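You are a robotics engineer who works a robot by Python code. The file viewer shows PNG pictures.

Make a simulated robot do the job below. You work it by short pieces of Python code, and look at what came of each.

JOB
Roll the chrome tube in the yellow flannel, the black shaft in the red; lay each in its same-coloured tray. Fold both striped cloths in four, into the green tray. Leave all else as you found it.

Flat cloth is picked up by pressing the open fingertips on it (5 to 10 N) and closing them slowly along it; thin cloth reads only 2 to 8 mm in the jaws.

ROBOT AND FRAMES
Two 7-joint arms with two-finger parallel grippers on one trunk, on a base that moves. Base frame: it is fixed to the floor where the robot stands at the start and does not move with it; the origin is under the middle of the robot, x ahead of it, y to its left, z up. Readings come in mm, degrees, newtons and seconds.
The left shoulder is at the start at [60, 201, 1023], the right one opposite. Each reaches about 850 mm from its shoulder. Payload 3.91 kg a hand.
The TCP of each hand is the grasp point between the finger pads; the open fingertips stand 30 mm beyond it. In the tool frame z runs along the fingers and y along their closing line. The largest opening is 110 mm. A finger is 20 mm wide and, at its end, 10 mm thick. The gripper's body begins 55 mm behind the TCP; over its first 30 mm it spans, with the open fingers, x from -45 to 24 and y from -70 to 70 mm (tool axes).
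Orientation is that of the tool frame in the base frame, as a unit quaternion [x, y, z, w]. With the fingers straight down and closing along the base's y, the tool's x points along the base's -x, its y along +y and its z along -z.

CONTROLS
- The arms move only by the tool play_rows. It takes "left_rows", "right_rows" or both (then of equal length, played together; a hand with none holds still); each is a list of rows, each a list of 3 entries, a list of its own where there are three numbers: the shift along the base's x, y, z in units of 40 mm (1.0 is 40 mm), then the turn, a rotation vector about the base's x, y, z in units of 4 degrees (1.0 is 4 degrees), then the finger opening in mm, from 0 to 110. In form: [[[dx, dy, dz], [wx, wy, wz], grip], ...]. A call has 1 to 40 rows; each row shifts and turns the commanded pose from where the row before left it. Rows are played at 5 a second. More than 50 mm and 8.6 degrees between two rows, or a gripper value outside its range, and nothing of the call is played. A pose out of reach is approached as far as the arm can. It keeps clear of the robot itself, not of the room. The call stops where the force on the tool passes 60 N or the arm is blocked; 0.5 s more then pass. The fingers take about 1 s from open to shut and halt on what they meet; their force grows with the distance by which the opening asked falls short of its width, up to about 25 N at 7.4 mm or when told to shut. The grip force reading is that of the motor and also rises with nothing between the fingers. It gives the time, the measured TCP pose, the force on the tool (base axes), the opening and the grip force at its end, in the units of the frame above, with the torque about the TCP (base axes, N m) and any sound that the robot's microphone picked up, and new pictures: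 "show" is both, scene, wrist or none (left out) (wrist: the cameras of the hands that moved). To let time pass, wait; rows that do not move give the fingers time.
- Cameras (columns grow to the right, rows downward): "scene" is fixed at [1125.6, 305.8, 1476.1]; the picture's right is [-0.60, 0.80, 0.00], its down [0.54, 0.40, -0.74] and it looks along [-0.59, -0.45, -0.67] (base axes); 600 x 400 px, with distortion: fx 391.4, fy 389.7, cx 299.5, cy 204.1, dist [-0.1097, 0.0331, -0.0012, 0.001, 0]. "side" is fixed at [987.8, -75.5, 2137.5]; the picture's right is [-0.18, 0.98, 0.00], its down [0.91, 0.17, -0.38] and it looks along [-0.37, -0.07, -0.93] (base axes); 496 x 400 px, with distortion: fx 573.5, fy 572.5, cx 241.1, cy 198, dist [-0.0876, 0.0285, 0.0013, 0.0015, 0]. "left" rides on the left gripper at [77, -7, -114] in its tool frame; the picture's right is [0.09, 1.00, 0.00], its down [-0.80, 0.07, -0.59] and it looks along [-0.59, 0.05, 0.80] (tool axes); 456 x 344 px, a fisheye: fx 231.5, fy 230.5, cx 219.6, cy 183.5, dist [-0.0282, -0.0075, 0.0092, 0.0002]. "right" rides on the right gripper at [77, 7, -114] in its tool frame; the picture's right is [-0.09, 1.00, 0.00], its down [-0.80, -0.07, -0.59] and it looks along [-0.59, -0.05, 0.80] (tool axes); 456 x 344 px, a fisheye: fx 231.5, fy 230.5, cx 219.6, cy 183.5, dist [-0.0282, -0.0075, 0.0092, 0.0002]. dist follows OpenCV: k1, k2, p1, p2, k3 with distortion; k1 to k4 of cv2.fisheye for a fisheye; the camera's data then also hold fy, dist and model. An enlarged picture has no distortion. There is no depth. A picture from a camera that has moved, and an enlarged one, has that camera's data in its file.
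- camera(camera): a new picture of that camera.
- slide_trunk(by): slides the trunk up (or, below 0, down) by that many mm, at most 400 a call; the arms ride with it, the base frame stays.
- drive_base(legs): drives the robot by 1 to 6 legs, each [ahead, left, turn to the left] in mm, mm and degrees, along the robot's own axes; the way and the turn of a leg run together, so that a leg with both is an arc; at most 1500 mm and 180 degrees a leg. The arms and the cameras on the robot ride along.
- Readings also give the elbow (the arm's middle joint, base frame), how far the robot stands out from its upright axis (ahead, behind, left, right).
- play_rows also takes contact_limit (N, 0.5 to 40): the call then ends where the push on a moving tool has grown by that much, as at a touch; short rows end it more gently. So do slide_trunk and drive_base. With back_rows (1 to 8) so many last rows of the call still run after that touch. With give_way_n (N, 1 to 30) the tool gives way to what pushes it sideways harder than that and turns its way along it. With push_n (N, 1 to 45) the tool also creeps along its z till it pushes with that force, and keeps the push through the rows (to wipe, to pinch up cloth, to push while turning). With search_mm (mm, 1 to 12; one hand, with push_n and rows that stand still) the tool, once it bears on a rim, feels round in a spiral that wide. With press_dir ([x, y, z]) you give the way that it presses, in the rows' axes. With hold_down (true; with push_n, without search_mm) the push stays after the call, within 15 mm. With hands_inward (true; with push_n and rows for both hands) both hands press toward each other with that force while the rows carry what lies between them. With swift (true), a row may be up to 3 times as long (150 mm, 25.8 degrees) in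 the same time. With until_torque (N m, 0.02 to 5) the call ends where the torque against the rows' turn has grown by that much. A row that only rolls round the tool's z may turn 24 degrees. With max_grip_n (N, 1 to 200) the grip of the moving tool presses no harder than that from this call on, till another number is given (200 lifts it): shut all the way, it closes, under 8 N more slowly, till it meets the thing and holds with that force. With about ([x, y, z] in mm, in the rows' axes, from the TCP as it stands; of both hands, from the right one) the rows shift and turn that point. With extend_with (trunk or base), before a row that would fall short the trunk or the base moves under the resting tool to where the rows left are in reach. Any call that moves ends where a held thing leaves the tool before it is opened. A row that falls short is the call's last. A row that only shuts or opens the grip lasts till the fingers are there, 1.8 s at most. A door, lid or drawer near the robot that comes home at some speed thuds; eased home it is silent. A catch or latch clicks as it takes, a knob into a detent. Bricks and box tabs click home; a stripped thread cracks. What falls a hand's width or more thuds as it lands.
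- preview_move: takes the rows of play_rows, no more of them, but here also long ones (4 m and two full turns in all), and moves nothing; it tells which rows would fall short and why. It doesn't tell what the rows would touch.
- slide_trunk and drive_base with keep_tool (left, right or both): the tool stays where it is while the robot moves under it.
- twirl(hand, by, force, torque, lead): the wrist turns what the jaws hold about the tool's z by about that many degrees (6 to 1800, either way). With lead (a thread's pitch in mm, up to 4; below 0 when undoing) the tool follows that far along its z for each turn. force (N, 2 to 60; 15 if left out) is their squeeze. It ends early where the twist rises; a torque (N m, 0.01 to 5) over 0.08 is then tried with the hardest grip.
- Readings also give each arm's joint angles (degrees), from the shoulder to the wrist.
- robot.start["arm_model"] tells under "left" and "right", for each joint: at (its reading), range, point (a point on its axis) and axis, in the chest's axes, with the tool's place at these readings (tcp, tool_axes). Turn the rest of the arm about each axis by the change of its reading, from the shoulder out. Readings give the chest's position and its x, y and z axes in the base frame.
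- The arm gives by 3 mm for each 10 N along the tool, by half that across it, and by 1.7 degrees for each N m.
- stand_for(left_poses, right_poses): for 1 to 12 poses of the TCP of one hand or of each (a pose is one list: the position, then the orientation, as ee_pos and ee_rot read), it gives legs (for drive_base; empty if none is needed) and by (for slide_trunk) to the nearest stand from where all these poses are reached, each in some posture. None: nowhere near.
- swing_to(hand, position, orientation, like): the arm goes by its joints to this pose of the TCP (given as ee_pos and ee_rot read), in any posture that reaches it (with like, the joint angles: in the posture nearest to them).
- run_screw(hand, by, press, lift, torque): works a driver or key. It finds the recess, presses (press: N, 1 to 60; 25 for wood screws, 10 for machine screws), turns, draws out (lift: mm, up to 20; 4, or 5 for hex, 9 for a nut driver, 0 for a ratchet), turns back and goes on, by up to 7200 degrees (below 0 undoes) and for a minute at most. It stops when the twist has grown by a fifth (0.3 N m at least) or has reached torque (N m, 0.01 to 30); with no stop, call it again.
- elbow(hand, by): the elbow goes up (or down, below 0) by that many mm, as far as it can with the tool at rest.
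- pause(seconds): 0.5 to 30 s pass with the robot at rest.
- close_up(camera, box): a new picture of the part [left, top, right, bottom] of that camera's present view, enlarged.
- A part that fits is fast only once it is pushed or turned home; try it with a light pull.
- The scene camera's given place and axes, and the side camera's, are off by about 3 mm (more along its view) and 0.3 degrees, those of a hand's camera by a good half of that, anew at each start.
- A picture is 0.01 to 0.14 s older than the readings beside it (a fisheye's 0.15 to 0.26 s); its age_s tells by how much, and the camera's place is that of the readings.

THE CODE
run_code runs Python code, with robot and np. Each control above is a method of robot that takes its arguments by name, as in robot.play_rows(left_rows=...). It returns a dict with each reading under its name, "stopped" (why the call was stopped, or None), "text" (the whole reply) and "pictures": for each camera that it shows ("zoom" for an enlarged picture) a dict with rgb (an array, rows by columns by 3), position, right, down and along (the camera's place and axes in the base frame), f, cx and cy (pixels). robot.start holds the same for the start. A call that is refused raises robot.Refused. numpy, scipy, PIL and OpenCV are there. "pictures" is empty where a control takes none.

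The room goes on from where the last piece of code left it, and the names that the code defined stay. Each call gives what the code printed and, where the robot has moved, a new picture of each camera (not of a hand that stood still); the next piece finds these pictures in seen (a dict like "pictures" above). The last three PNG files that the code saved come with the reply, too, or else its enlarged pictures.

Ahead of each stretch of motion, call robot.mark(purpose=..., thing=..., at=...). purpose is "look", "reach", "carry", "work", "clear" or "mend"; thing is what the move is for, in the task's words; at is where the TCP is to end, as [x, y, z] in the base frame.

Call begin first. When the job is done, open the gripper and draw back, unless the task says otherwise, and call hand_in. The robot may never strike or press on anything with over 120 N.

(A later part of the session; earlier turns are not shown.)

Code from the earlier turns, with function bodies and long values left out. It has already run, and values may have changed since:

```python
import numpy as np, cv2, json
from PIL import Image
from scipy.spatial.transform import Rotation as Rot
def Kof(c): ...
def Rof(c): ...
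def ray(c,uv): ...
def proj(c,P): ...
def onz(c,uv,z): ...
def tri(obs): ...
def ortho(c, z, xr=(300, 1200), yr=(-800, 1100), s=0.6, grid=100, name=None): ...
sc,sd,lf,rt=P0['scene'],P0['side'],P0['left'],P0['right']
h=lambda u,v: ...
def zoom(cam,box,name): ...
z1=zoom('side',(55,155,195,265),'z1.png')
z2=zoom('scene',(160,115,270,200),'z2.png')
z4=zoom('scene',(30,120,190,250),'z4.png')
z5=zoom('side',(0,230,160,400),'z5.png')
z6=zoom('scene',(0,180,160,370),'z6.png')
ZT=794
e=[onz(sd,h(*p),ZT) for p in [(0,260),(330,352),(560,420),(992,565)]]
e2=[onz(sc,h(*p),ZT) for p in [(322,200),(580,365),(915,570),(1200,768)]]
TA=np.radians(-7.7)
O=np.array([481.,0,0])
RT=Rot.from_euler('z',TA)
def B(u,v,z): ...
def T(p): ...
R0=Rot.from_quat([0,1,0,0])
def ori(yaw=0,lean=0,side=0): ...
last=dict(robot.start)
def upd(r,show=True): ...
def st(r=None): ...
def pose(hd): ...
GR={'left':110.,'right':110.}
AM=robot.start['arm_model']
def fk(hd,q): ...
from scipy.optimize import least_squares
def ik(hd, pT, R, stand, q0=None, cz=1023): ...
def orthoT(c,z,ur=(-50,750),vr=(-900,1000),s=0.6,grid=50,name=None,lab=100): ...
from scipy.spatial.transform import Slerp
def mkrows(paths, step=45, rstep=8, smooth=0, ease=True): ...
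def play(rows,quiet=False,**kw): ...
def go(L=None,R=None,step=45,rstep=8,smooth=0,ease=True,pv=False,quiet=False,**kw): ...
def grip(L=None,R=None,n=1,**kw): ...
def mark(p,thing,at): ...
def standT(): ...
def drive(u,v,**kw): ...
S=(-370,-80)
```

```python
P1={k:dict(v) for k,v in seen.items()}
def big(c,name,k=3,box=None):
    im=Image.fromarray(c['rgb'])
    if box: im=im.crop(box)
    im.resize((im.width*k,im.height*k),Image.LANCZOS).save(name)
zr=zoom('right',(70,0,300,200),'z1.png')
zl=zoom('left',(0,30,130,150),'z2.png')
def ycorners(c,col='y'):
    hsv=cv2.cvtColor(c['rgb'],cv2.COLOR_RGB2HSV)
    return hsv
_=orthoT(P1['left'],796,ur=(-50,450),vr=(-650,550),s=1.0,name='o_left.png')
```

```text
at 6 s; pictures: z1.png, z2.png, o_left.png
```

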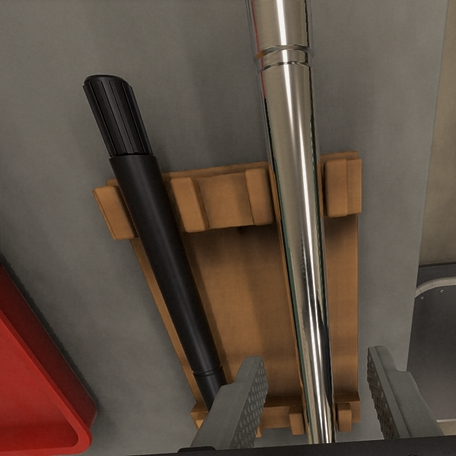

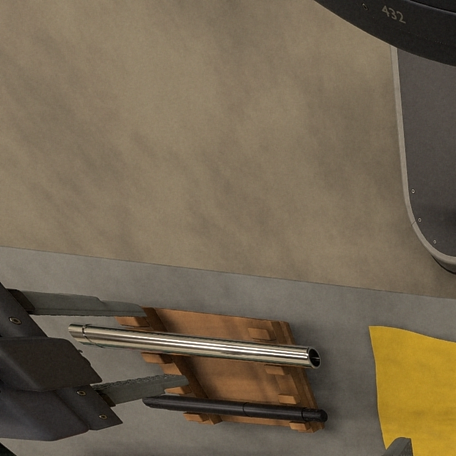

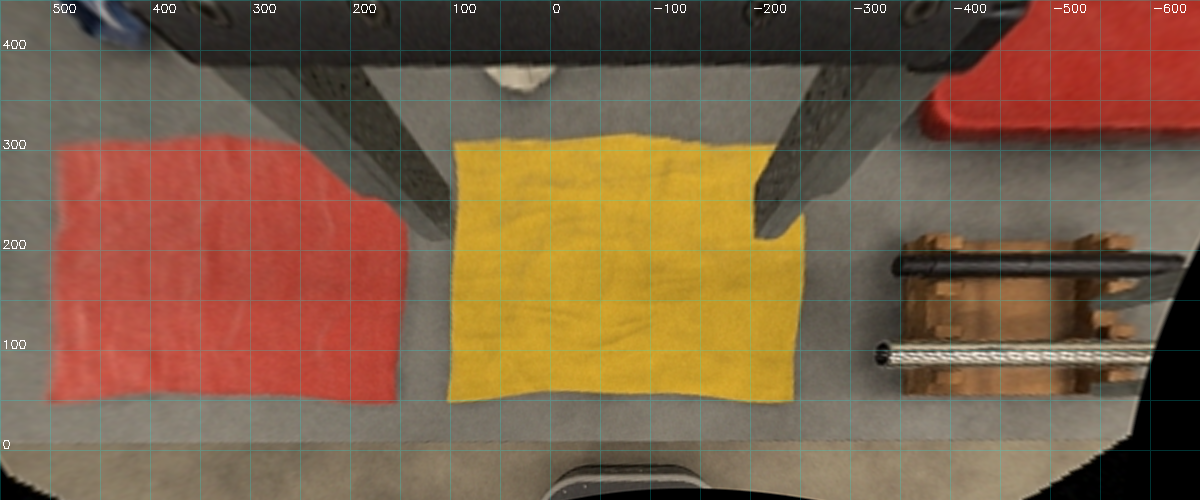

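```python
def triT(o):
    X,res=tri(o); return T(X).round(1),res
print('tube+',triT([(z1,(441,194)),(z2,(467,259)),(zl,(315,357))]))
print('tube+',triT([(z2,(467,259)),(zl,(315,357))]))
print('groove top',triT([(z1,(92,85)),(zr,(284,51)),(zl,(83,331))]))
print('shaft step',triT([(z1,(78,198)),(zr,(131,157))]))
# axis from planes: right cam (center line) and left cam
def plane(c,a,b):
    n=np.cross(ray(c,a),ray(c,b));n/=np.linalg.norm(n);return n,n@c['position']
def axis_at(pl,v):
    A=np.array([p[0] for p in pl]+[RT.apply([0,1,0])*10]);b=np.array([p[1] for p in pl]+[10*(v+RT.apply([0,1,0])@O)])
    return T(np.linalg.lstsq(A,b,rcond=None)[0]).round(1)
pl=[plane(zr,(279,5),(320,430)),plane(z2,(201,83),(467,259))]
print([axis_at(pl,v) for v in(-550,-447,-350)])
pl=[plane(zr,(279,5),(320,430)),plane(z1,(72,82),(441,194)),plane(z2,(201,83),(467,259))]
print([axis_at(pl,v) for v in(-550,-447,-350)])
pl=[plane(zr,(104,80),(210,378)),plane(z2,(111,142),(343,310)),plane(z1,(46,189),(378,294))]
print('shaft',[axis_at(pl,v) for v in(-550,-447,-350)])
print('Y corner',triT([(zl,(370,326)),(sc,h(557,366)),(sd,h(424,416))]))
# diameter
a,b=ray(zr,(261,66)),ray(zr,(311,62)); ang=np.arccos(a@b); 
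d=np.linalg.norm(B(86,-565,833)-zr['position']); print('dia',2*d*np.sin(ang/2))
```

```text
tube+ (array([  87.1, -304. ,  834.7]), array([2.2, 2.5, 2.2]))
tube+ (array([  88.3, -301.3,  836.5]), array([1.8, 1.8]))
groove top (array([  86. , -572. ,  842.2]), array([4. , 2.5, 1.7]))
shaft step (array([ 168.1, -547.1,  834.5]), array([2., 2.]))
[array([  85.9, -550. ,  834.3]), array([  86.6, -447. ,  834.7]), array([  87.2, -350. ,  835.1])]
[array([  86.4, -550. ,  834.1]), array([  86.7, -447. ,  834.7]), array([  86.9, -350. ,  835.2])]
shaft [array([ 168.5, -550. ,  835.4]), array([ 168.5, -447. ,  835.4]), array([ 168.5, -350. ,  835.5])]
Y corner (array([  47.9, -235.9,  805.5]), array([1.4, 1.7, 1.3]))
dia 22.398082777066353
at 6 s; pictures: none, as the robot has not moved
```

```python
mark('reach','chrome tube',(86.6,-444,856))
r=go(R=[((86.6,-444,856),ori(90),46)],step=30)
r=grip(R=0)
```

```text
t 6.6 stopped None
  left T [ 106.6  -65.6 1075.3] z [-0.  0. -1.] y [-0.  1.  0.] F [ 0.4 -0.2  0.4] w 110.2 gf 0.1 q [-37, 30, -5, 81, -14, 80, 36]
  right T [  87.  -443.9  855.6] z [ 0.  0. -1.] y [-1.  0.  0.] F [0.3 0.1 0. ] w 46.2 gf 0.1 q [28, 28, 11, 105, -34, 46, -85]
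t 7.6 stopped None
  left T [ 106.3  -65.5 1075.3] z [-0.  0. -1.] y [-0.  1.  0.] F [ 0.3 -0.2  0.4] w 110.2 gf 0.0 q [-37, 30, -5, 81, -14, 81, 36]
  right T [  86.9 -444.3  855.8] z [-0. -0. -1.] y [-1.  0.  0.] F [-0.4  0.1  0.1] w 25.5 gf 25.4 q [28, 28, 11, 105, -34, 46, -85]
at 8 s; pictures: scene, right, side
```

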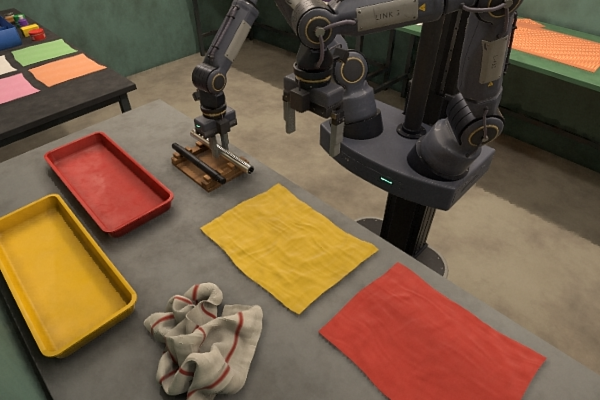

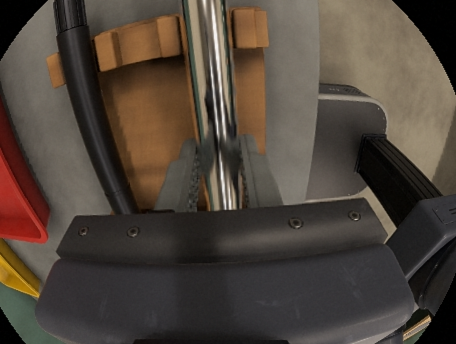

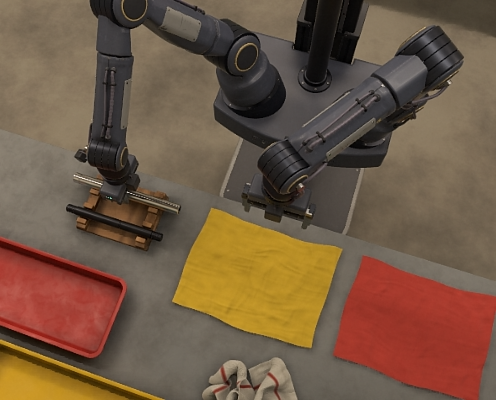

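```python
mark('carry','chrome tube',(140,-72,837))
r=go(R=[((86.6,-444,895),),((110,-330,905),),((140,-110,890),),((140,-72,852),)],
     L=[((100,-30,1060),ori(-15),100),((90,50,1020),ori(-45),75),((70,130,950),ori(-85),40),((66,130,930),ori(-90),34)],smooth=1)
r=go(R=[((140,-72,825),)],step=5,ease=False,contact_limit=3)
```

```text
t 11.4 stopped None
  left T [ 65.6 131.2 930.1] z [-0.  0. -1.] y [ 1. -0. -0.] F [-0.1 -0.   0.3] w 34.0 gf 0.1 q [-3, 19, 0, 113, -26, 53, -70]
  right T [140.1 -71.9 851.6] z [ 0. -0. -1.] y [-1.  0. -0.] F [-0.1  0.1 -4. ] w 25.5 gf 24.8 q [-17, 55, 16, 87, -38, 56, -36]
t 13.2 stopped stopped in row 6 (right hand): the force on the tool changed by as much as was asked; the commanded pose now lies on the row's line, as far along as the tool got
  left T [ 65.7 131.2 930. ] z [-0.  0. -1.] y [ 1. -0. -0.] F [-0.2 -0.1  0.2] w 34.0 gf 0.1 q [-3, 19, 0, 112, -26, 53, -70]
  right T [140.3 -71.9 831.5] z [ 0. -0. -1.] y [-1.  0. -0.] F [ 0.2 -0.3 -2.9] w 25.5 gf 25.1 q [-17, 57, 15, 87, -39, 53, -35]
at 13 s; pictures: scene, right, left, side
```

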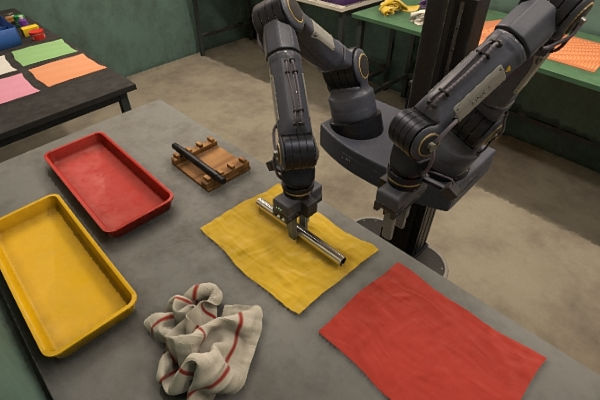

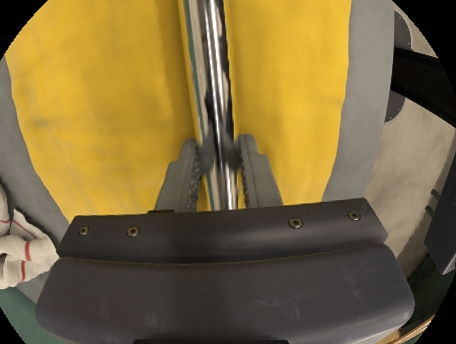

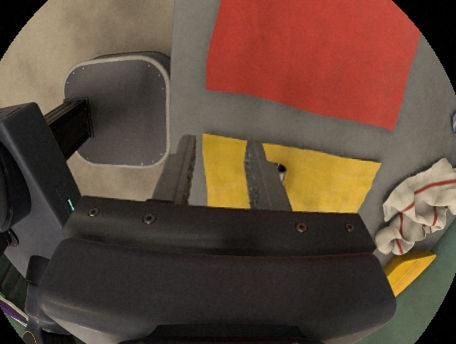

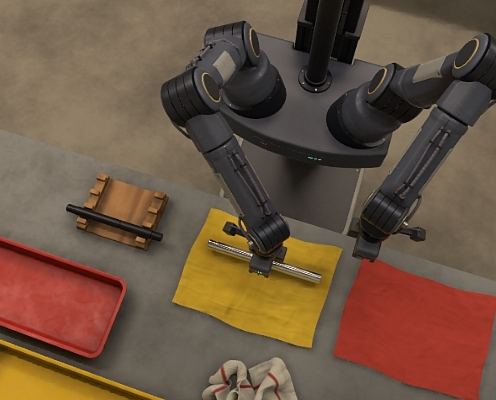

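```python
mark('clear','chrome tube',(140,-72,872))
r=grip(R=40,n=2,quiet=True)
r=go(R=[((140,-72,872),)],quiet=True)
mark('reach','yellow flannel',(70,-180,830))
r=go(R=[((100,-140,880),None,32),((70,-180,855),None,30),((70,-180,833),None,30)],
     L=[((70,90,900),None,32),((73,36,860),None,30),((73,36,833),None,30)],step=[45,45,20],smooth=1)
```

```text
t 16.8 stopped None
  left T [ 72.9  35.7 833.7] z [-0.  0. -1.] y [ 1. -0. -0.] F [ 0.  -0.1  0.4] w 30.9 gf 0.2 q [-13, 39, -1, 113, -32, 38, -50]
  right T [  69.7 -180.6  832.3] z [-0. -0. -1.] y [-1. -0.  0.] F [ 0.  -0.1  0.4] w 31.3 gf 0.1 q [-8, 42, 12, 112, -43, 42, -37]
at 17 s; pictures: scene, right, left, side
```

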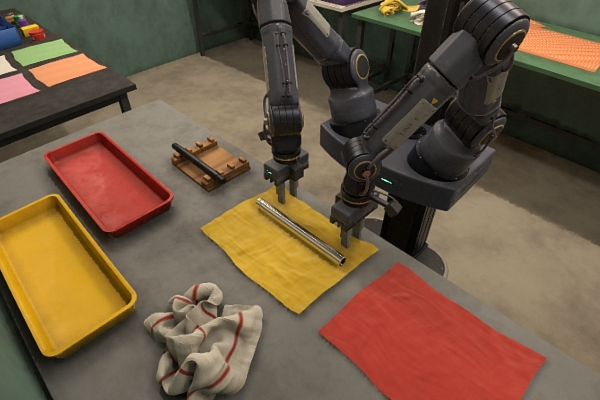

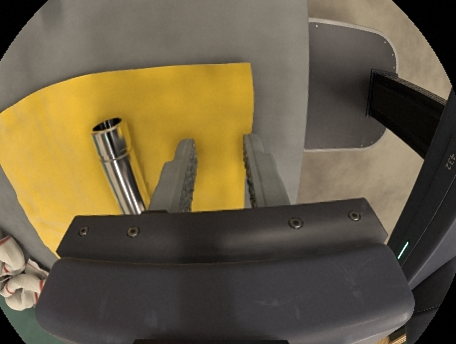

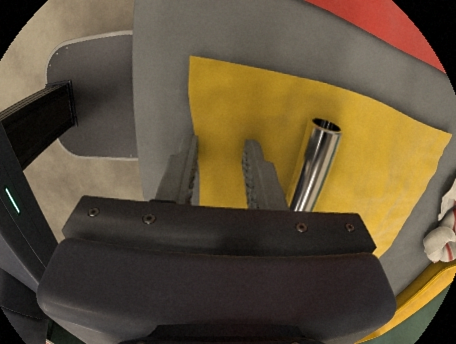

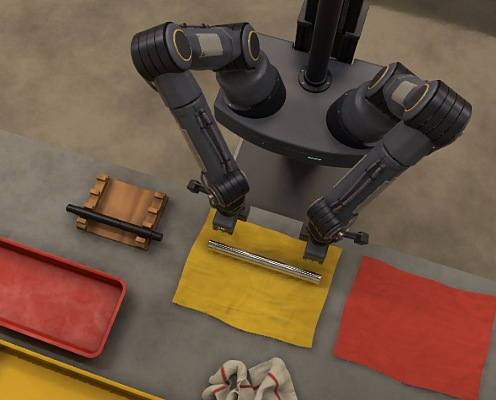

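```python
a=orthoT(seen['left'],797,ur=(0,200),vr=(-30,130),s=3,grid=10,lab=20)
b=orthoT(seen['right'],797,ur=(0,200),vr=(-270,-110),s=3,grid=10,lab=20)
Image.fromarray(np.hstack([a,b])).save('o.png')
```

```text
at 17 s; pictures: o.png
```

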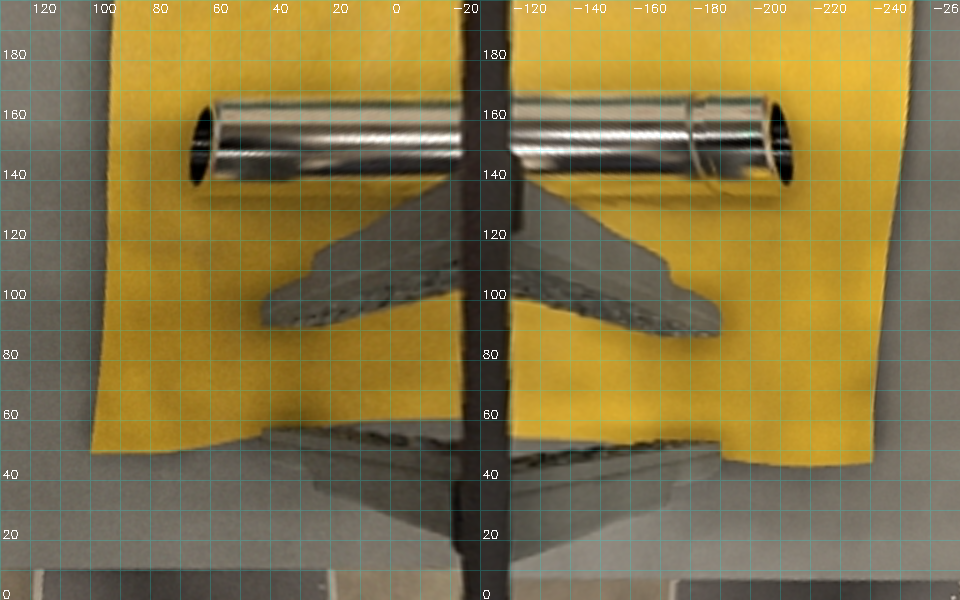

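```python
mark('reach','yellow flannel',(86,-180,826))
r=go(L=[((79.5,36,830),)],R=[((72,-180,830),)],quiet=True)
U=RT.apply([1,0,0])
def rowsN(n,d=(0,0,0),g=None,w=(0,0,0)):
    gs=np.broadcast_to(g,(n,))
    return [[(RT.apply(d)/40).tolist(),(RT.apply(w)/4).tolist(),float(gs[i])] for i in range(n)]
pr=rowsN(3,g=30)+rowsN(6,(2.2,0,0),[25,20,15,10,5,0])+rowsN(2,g=0)
r=play({'left':pr,'right':pr},push_n=7)
```

```text
t 20.5 stopped None
  left T [ 92.1  35.3 831.4] z [-0.  0. -1.] y [ 1. -0. -0.] F [-2.2  0.3  7.6] w 3.7 gf 2.9 q [-12, 41, -1, 109, -32, 39, -52]
  right T [  85.5 -178.8  831.5] z [-0. -0. -1.] y [-1. -0.  0.] F [-2.1  0.4  7.2] w 2.0 gf 24.6 q [-8, 44, 12, 108, -42, 44, -39]
at 21 s; pictures: scene, right, left, side
```

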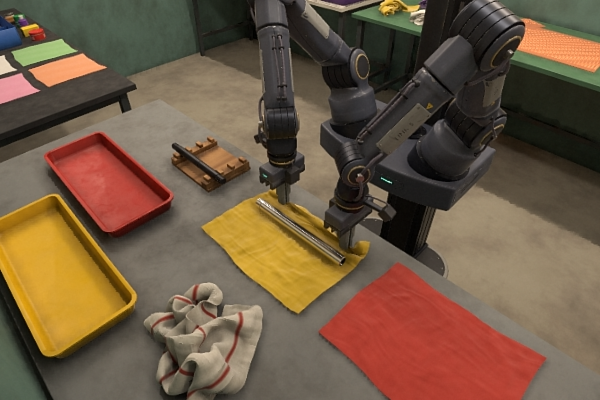

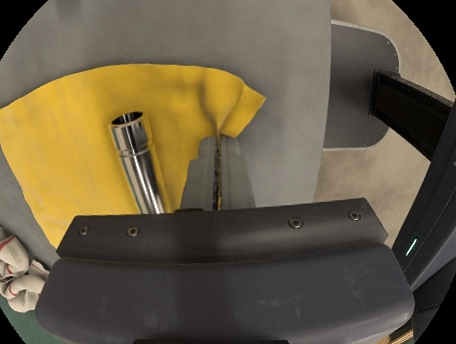

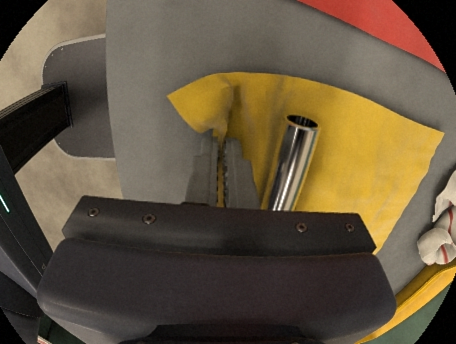

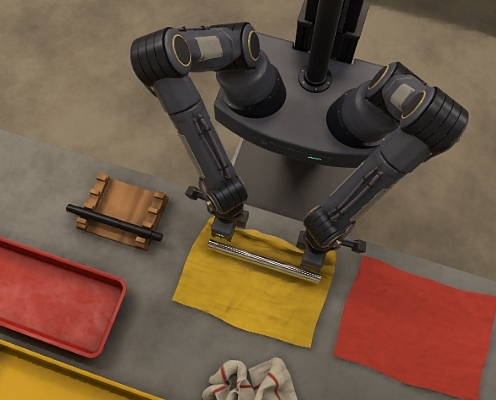

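```python
YAW={'left':-90,'right':90}
def tip(hd,u,v,z,lean=0,g=None,d=30,side=0,yaw=None):
    R_=ori(YAW[hd] if yaw is None else yaw,lean,side); zt=(RT.inv()*R_).apply([0,0,1])
    return (np.array([u,v,z],float)-d*zt,R_,g)
mark('work','yellow flannel',(190,-180,858))
pts=[(93,818,0),(104,834,3),(126,845,8),(146,842,14),(165,837,18),(180,831,20)]
r=go(L=[tip('left',u+3,35,z,l) for u,z,l in pts],R=[tip('right',u-2,-179,z,l) for u,z,l in pts],step=14)
```

```text
t 23.7 stopped None
  left T [194.2  35.1 857.2] z [-0.34 -0.   -0.94] y [ 0.94 -0.   -0.34] F [-0.5  0.6  0.3] w 2.0 gf 25.2 q [-6, 59, 5, 65, -20, 81, -69]
  right T [ 188.8 -179.6  857.3] z [-0.34 -0.   -0.94] y [-0.94  0.    0.34] F [-0.3  0.4  0.2] w 2.0 gf 25.1 q [-4, 61, 17, 66, -28, 82, -61]
at 24 s; pictures: scene, right, left, side
```

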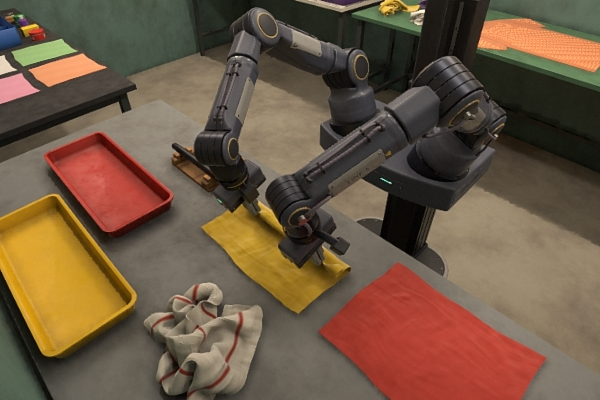

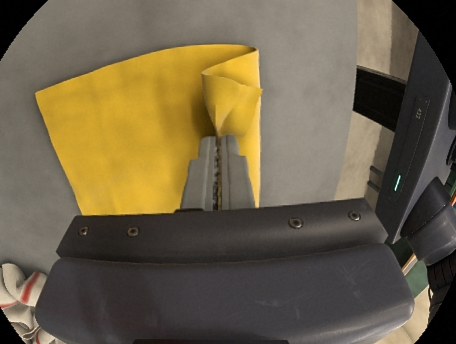

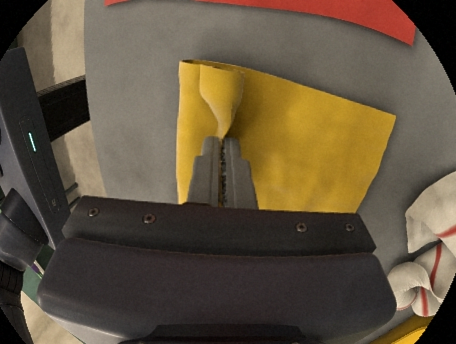

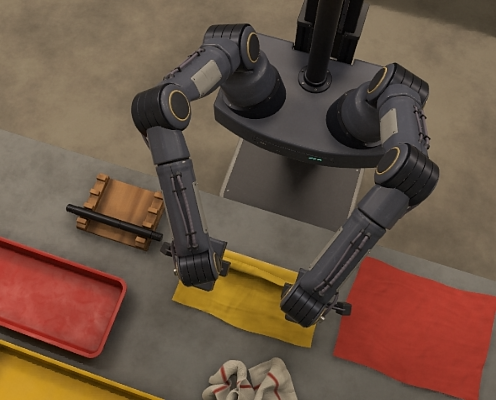

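```python
def zooms(specs,name):
    cs=[robot.close_up(camera=c,box=list(b))['pictures']['zoom'] for c,b in specs]
    H=max(c['rgb'].shape[0] for c in cs)
    Image.fromarray(np.hstack([np.pad(c['rgb'],((0,H-c['rgb'].shape[0]),(0,4),(0,0))) for c in cs])).save(name); return cs
cs=zooms([('left',(150,30,290,160)),('right',(160,25,300,155))],'z1.png')
cs2=zooms([('scene',(270,220,380,300)),('side',(190,225,340,325))],'z2.png')
```

```text
at 24 s; pictures: z1.png, z2.png
```

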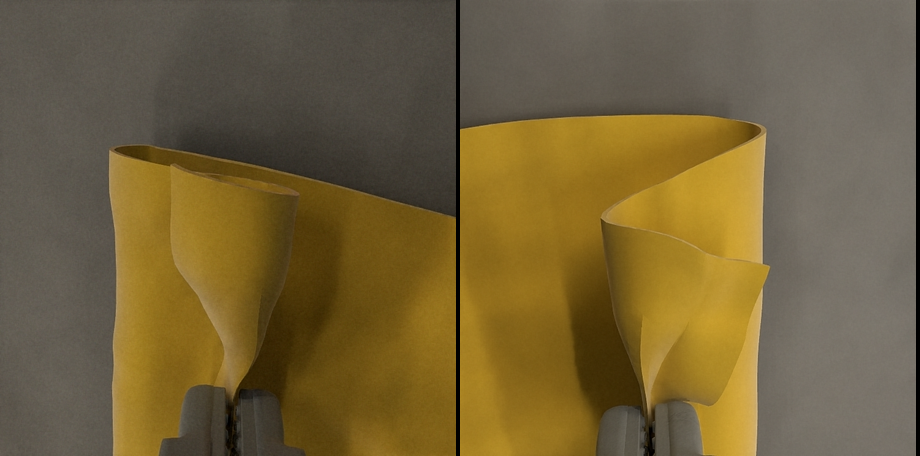

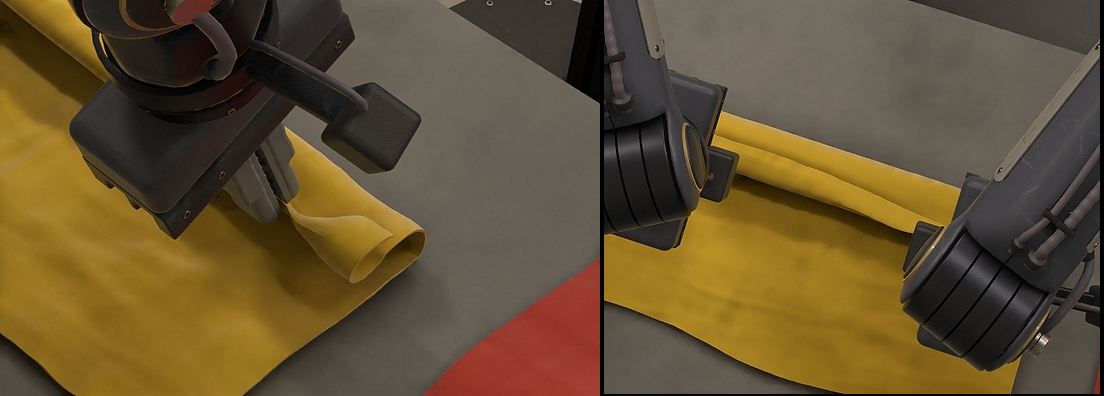

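```python
mark('clear','yellow flannel',(175,-160,905))
r=grip(L=24,R=24,n=1,quiet=True)
r=go(L=[tip('left',192,35,850,15,45),tip('left',175,30,875,0,56)],R=[tip('right',187,-179,850,15,45),tip('right',175,-174,875,0,56)],step=20)
cs=zooms([('left',(150,50,300,200)),('right',(150,40,300,190))],'z1.png')
cs2=zooms([('scene',(270,220,380,300)),('side',(170,215,350,335))],'z2.png')
```

```text
t 26.4 stopped None
  left T [175.   30.4 904.6] z [ 0. -0. -1.] y [ 1. -0.  0.] F [-0.2 -0.   0. ] w 56.8 gf 0.0 q [-11, 41, 4, 88, -26, 58, -61]
  right T [ 174.2 -174.1  905.4] z [-0.  0. -1.] y [-1. -0.  0.] F [-0.1  0.3 -0.2] w 57.1 gf 0.1 q [-7, 45, 16, 86, -35, 62, -51]
at 26 s; pictures: scene, right, left, side, z1.png, z2.png
```

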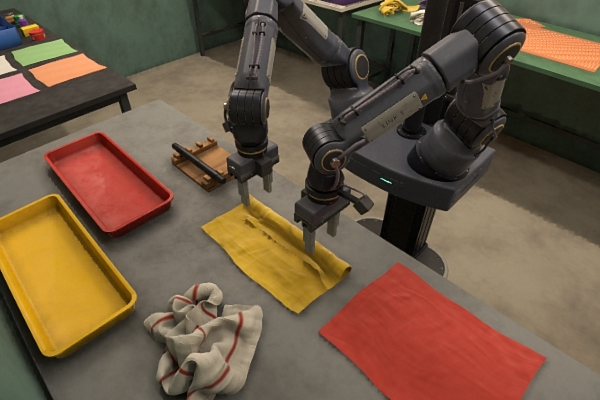

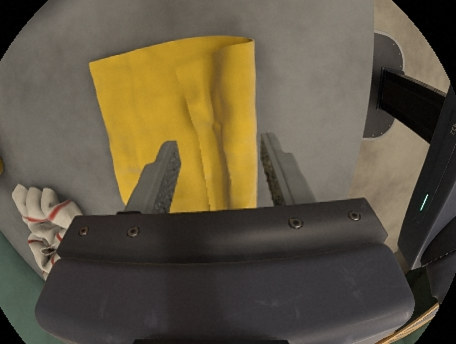

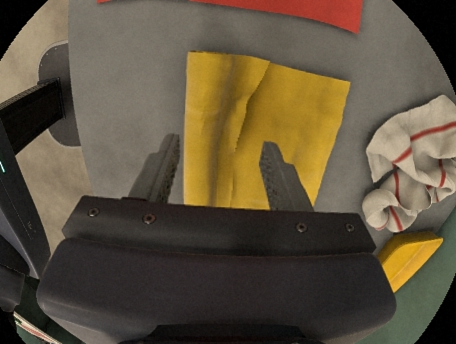

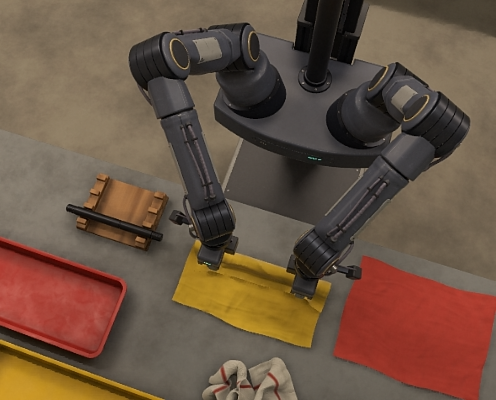

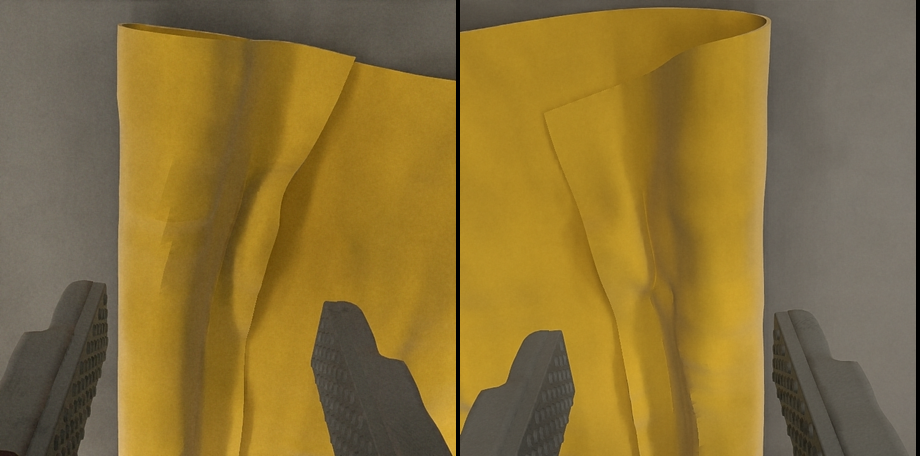

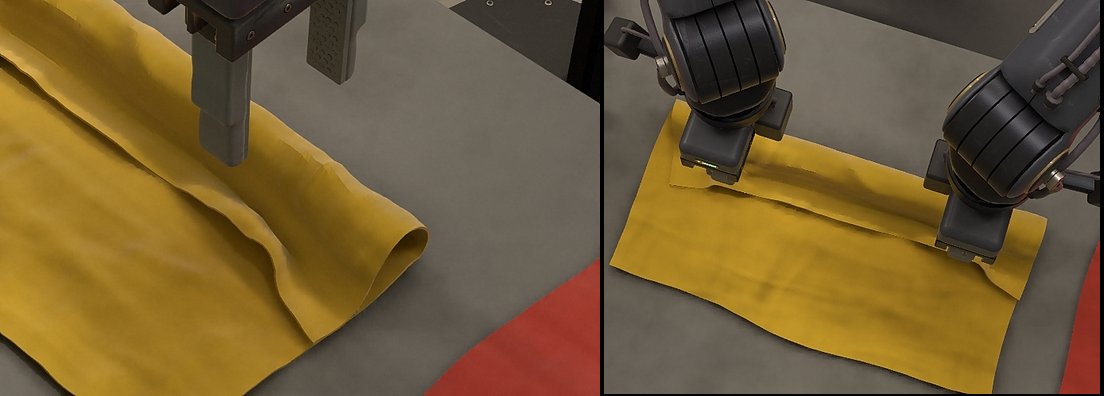

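```python
a=orthoT(seen['left'],815,ur=(100,320),vr=(-40,120),s=2.5,grid=10,lab=20)
b=orthoT(seen['right'],815,ur=(100,320),vr=(-270,-110),s=2.5,grid=10,lab=20)
Image.fromarray(np.hstack([a,b])).save('o.png')
_=orthoT(cs2[1],803,ur=(100,320),vr=(-270,120),s=2.5,grid=10,lab=20,name='o2.png')
```

```text
at 26 s; pictures: o.png, o2.png
```

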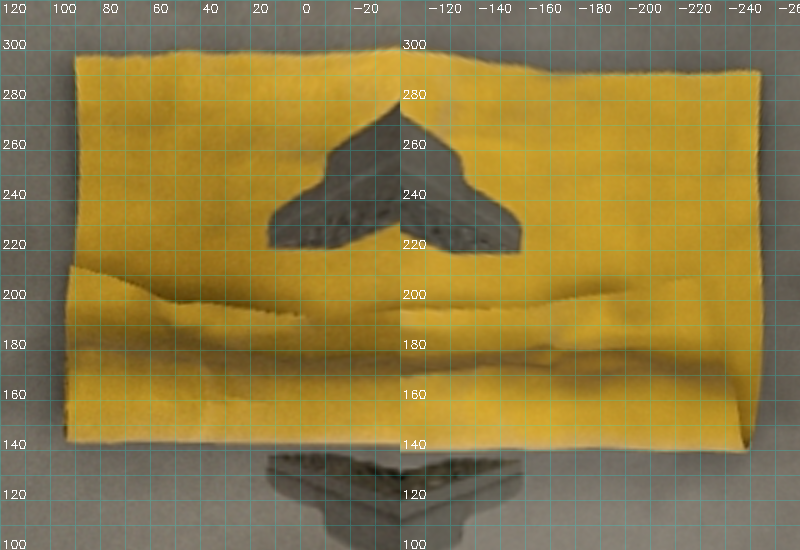

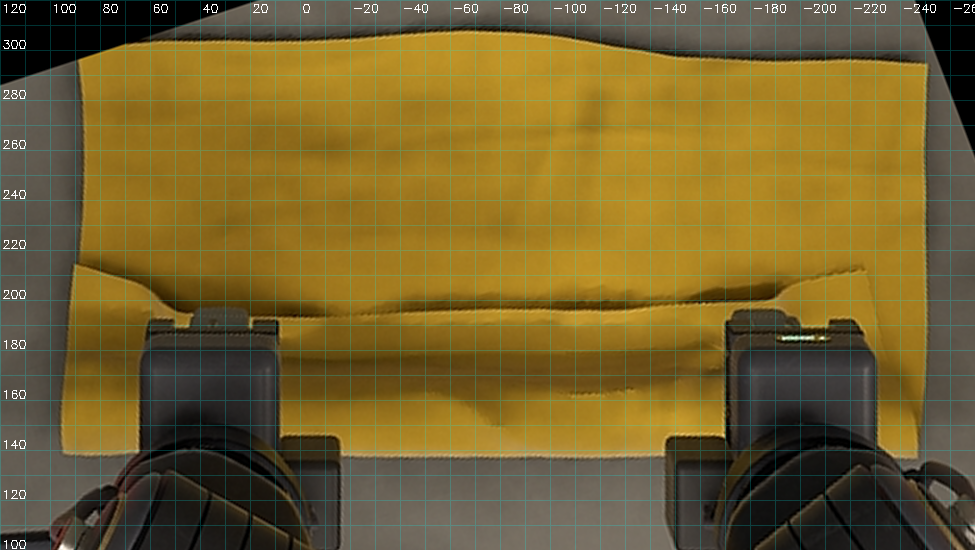

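```python
def ax(hd,u,v,z,lean,g=None,d=22): return tip(hd,u,v,z,lean,g,d)
def both(pts,vl,vr,d=22,du=(0,0)):
    return dict(L=[ax('left',p[0]+du[0],vl,p[1],p[2],p[3] if len(p)>3 else None,d) for p in pts],R=[ax('right',p[0]+du[1],vr,p[1],p[2],p[3] if len(p)>3 else None,d) for p in pts])
mark('reach','chrome tube in yellow flannel',(157,-174,836))
r=go(**both([(157,845,0,44),(157,814,0,44)],30,-174,du=(1,-1)),step=[30,15])
r=grip(L=0,R=0)
```

```text
t 28.0 stopped None
  left T [157.8  30.1 836.3] z [ 0.  0. -1.] y [ 1. -0.  0.] F [0.2 0.2 0.5] w 43.9 gf 0.1 q [-10, 46, 2, 94, -29, 47, -58]
  right T [ 156.5 -174.2  835.6] z [ 0.   -0.01 -1.  ] y [-1. -0. -0.] F [-0.3 -0.   0.2] w 44.5 gf 0.1 q [-6, 50, 12, 93, -39, 51, -47]
t 29.0 stopped None
  left T [158.   30.  836.2] z [-0. -0. -1.] y [ 1. -0. -0.] F [-0.5 -0.8  0.2] w 27.5 gf 25.4 q [-10, 47, 2, 94, -29, 47, -58]
  right T [ 156.8 -174.1  836. ] z [-0. -0. -1.] y [-1.  0.  0.] F [0.1 0.2 1.5] w 27.5 gf 24.7 q [-6, 50, 13, 93, -39, 51, -47]
at 29 s; pictures: scene, right, left, side
```

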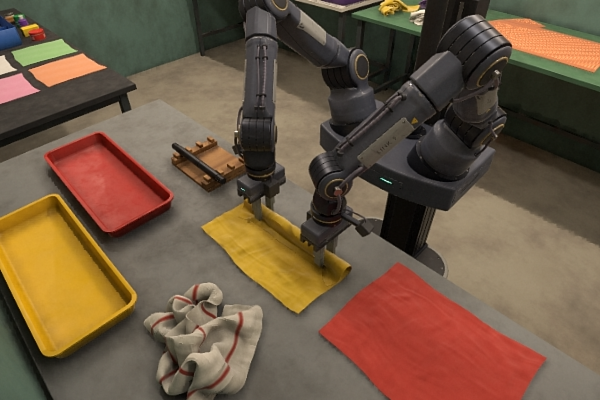

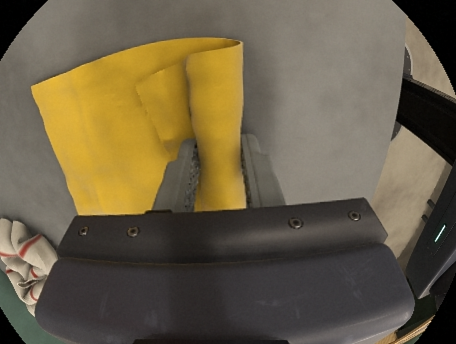

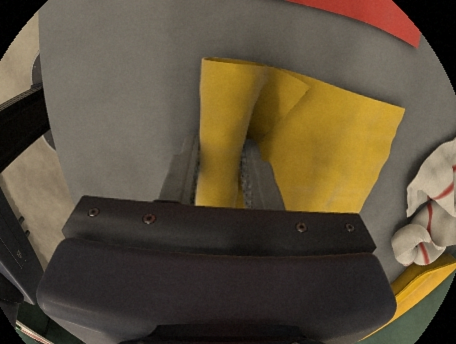

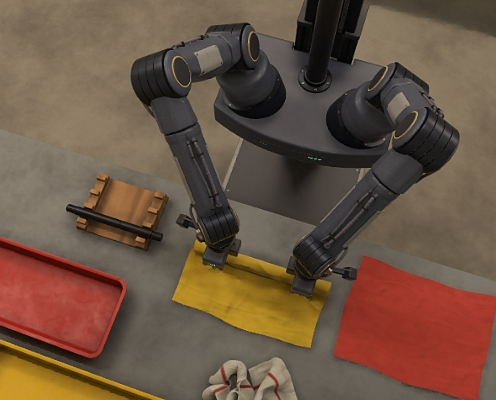

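```python
mark('work','chrome tube in yellow flannel',(190,-174,872))
r=go(**both([(160,830,8),(166,846,22),(175,856,42)],30,-174,du=(0.5,-0.5)),step=14,rstep=6)
cs=zooms([('left',(150,30,300,180)),('right',(150,20,300,170))],'z1.png')
cs2=zooms([('scene',(280,220,380,300)),('scene',(195,175,295,255))],'z2.png')
```

```text
t 31.8 stopped None
  left T [189.7  30.2 871.8] z [-0.67  0.   -0.75] y [ 0.75 -0.   -0.67] F [-0.1  0.7 -1.6] w 27.5 gf 24.6 q [-5, 72, 6, 42, -15, 111, -72]
  right T [ 189.3 -173.6  872.8] z [-0.67 -0.   -0.75] y [-0.75  0.    0.67] F [-0.3  2.  -2.1] w 27.5 gf 24.7 q [-5, 75, 16, 39, -21, 112, -66]
at 32 s; pictures: scene, right, left, side, z1.png, z2.png
```

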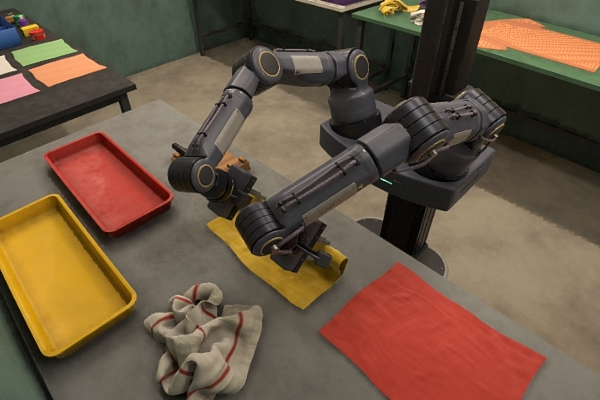

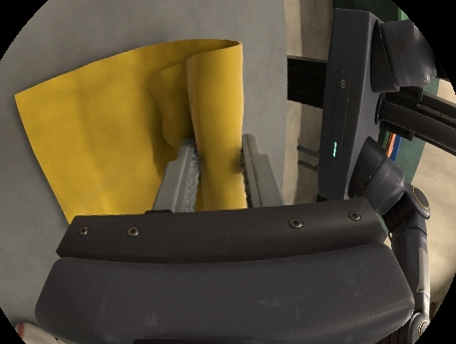

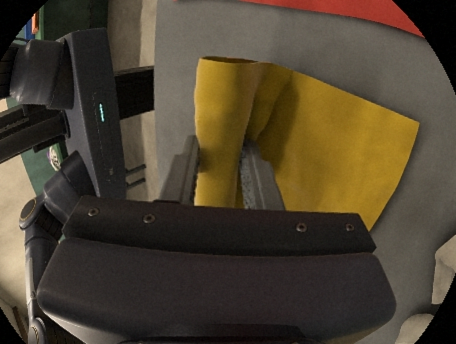

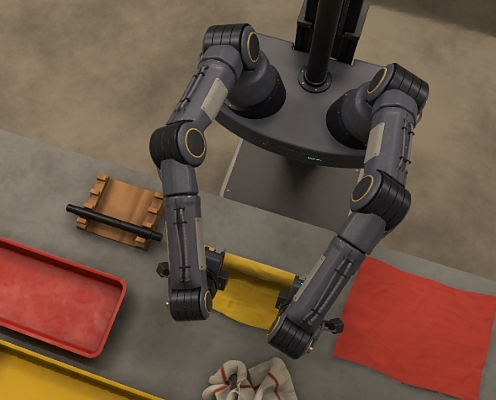

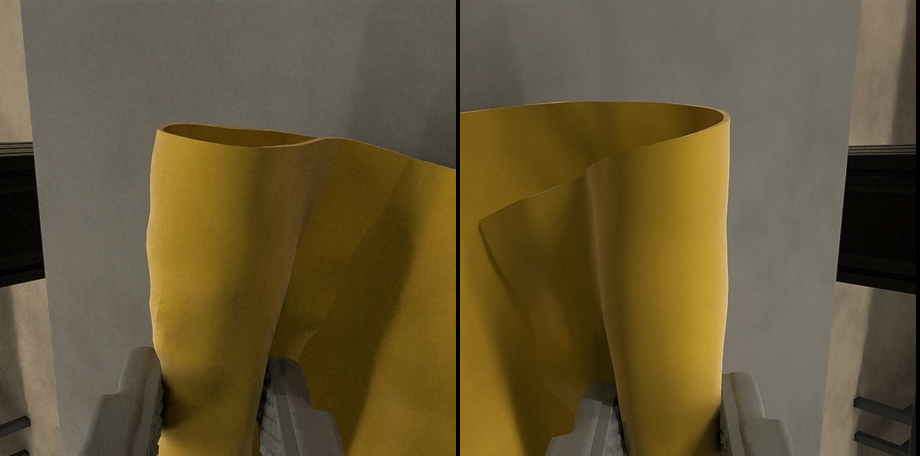

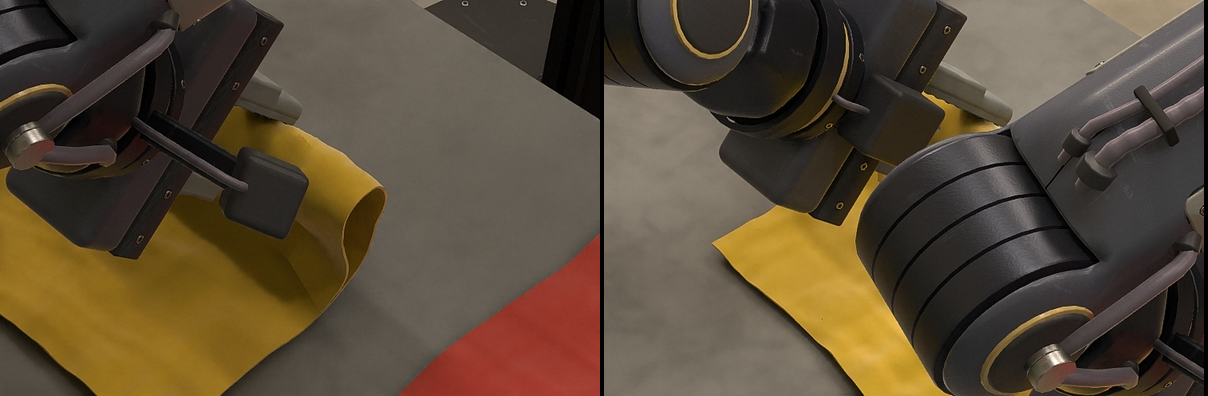

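```python
def onv(c,uv,v):
    d=RT.inv().apply(ray(c,uv)); p=T(c['position']); return (p+d*(v-p[1])/d[1]).round(1)
def onzT(c,uv,z): return T(onz(c,uv,z)).round(1)
for p in [(384,190),(360,200),(343,235),(349,265),(322,312),(380,230),(345,290),(290,345),(230,392)]: print(p,onv(cs2[0],p,93))
print(triT([(cs2[0],(322,312)),(cs[0],(410,160))]))
print(onv(cs[1],(20,220),-218),onzT(cs2[1],(712-604,243),801))
```

```text
(384, 190) [155.4  93.  850.3]
(360, 200) [172.2  93.  858.1]
(343, 235) [181.6  93.  843.4]
(349, 265) [174.8  93.  816.8]
(322, 312) [191.   93.  798.9]
(380, 230) [154.6  93.  822.7]
(345, 290) [175.7  93.  800. ]
(290, 345) [211.7  93.  795.5]
(230, 392) [249.8  93.  800.7]
(array([187.6,  89.5, 791.6]), array([1., 1.]))
[ 161.1 -218.   724.7] [ 279.4 -246.9  801. ]
at 32 s; pictures: none, as the robot has not moved
```

```python
mark('work','chrome tube in yellow flannel',(248,-174,842))
r=go(**both([(178,868,39),(200,861,33),(222,848,27),(237,834,22),(240,822,20)],30,-174,du=(0.5,-0.5)),step=14,rstep=6,smooth=1)
cs=zooms([('left',(130,20,300,190)),('right',(150,10,320,180))],'z1.png')
cs2=zooms([('scene',(270,230,370,310)),('side',(170,215,350,345))],'z2.png')
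```

```text
t 33.9 stopped None
  left T [248.4  29.9 842.6] z [-0.34 -0.   -0.94] y [ 0.94 -0.   -0.34] F [-0.9 -0.9 -1.2] w 27.5 gf 24.7 q [-6, 70, 5, 45, -20, 89, -73]
  right T [ 247.  -174.3  842.5] z [-0.34  0.   -0.94] y [-0.94  0.    0.34] F [ 0.4  2.2 -1.8] w 27.5 gf 25.1 q [-6, 72, 15, 44, -27, 91, -67]
at 34 s; pictures: scene, right, left, side, z1.png, z2.png
```

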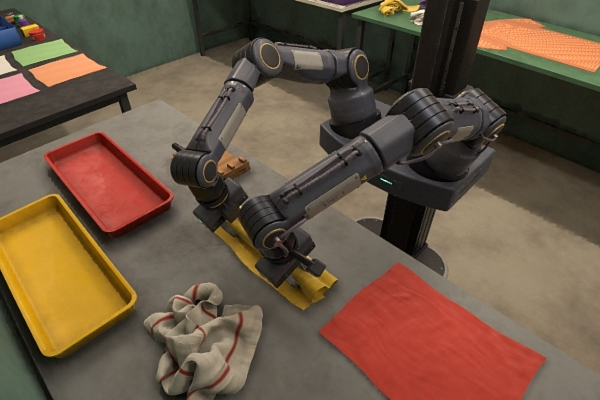

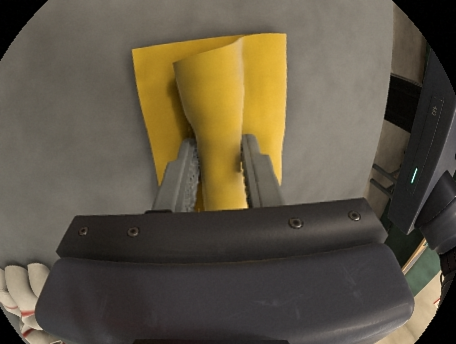

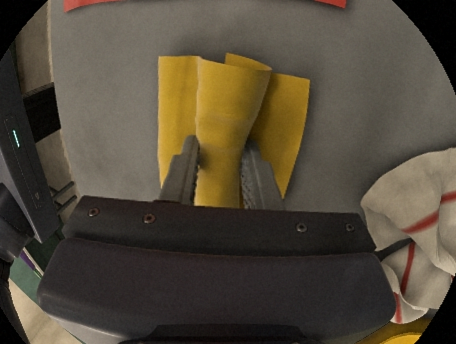

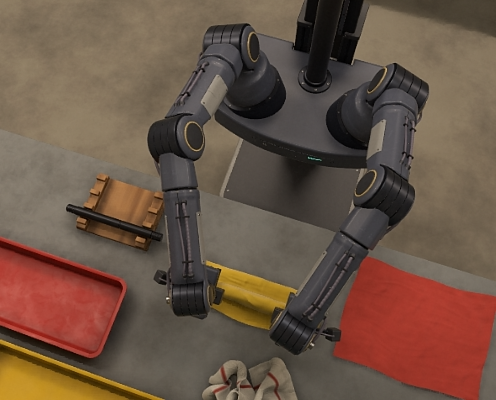

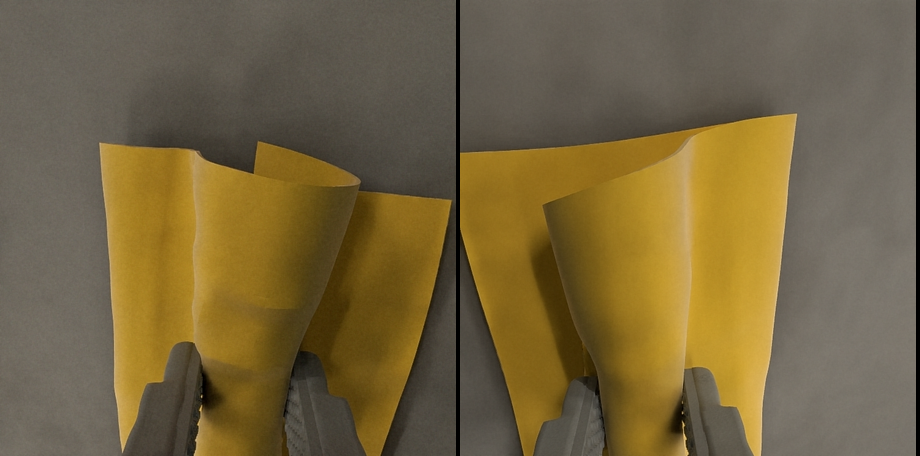

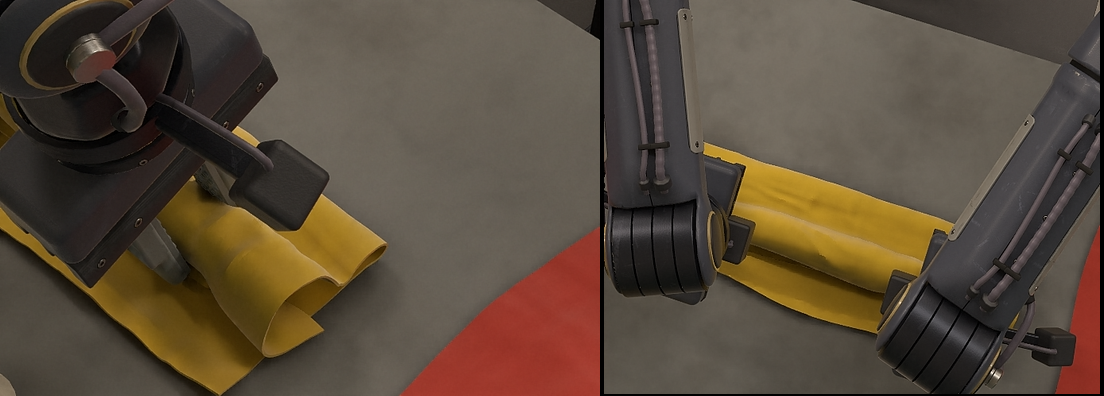

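```python
mark('work','chrome tube in yellow flannel',(160,-174,839))
r=go(**both([(238,818,20),(195,818.5,24),(150,819.5,28)],30,-174,du=(0.5,-0.5)),step=14,rstep=6)
cs=zooms([('left',(130,20,300,190)),('right',(150,10,320,180))],'z1.png')
cs2=zooms([('scene',(280,225,380,305)),('side',(170,215,350,345))],'z2.png')
```

```text
t 35.9 stopped None
  left T [159.9  30.2 839.6] z [-0.47  0.   -0.88] y [ 0.88  0.01 -0.47] F [-1.2 -1.5 -0.9] w 27.5 gf 24.9 q [-5, 61, 6, 68, -18, 84, -68]
  right T [ 159.7 -173.9  839.3] z [-0.47  0.   -0.88] y [-0.88 -0.    0.47] F [ 0.6  2.8 -0.6] w 27.5 gf 24.7 q [-3, 64, 17, 66, -25, 86, -60]
at 36 s; pictures: scene, right, left, side, z1.png, z2.png
```

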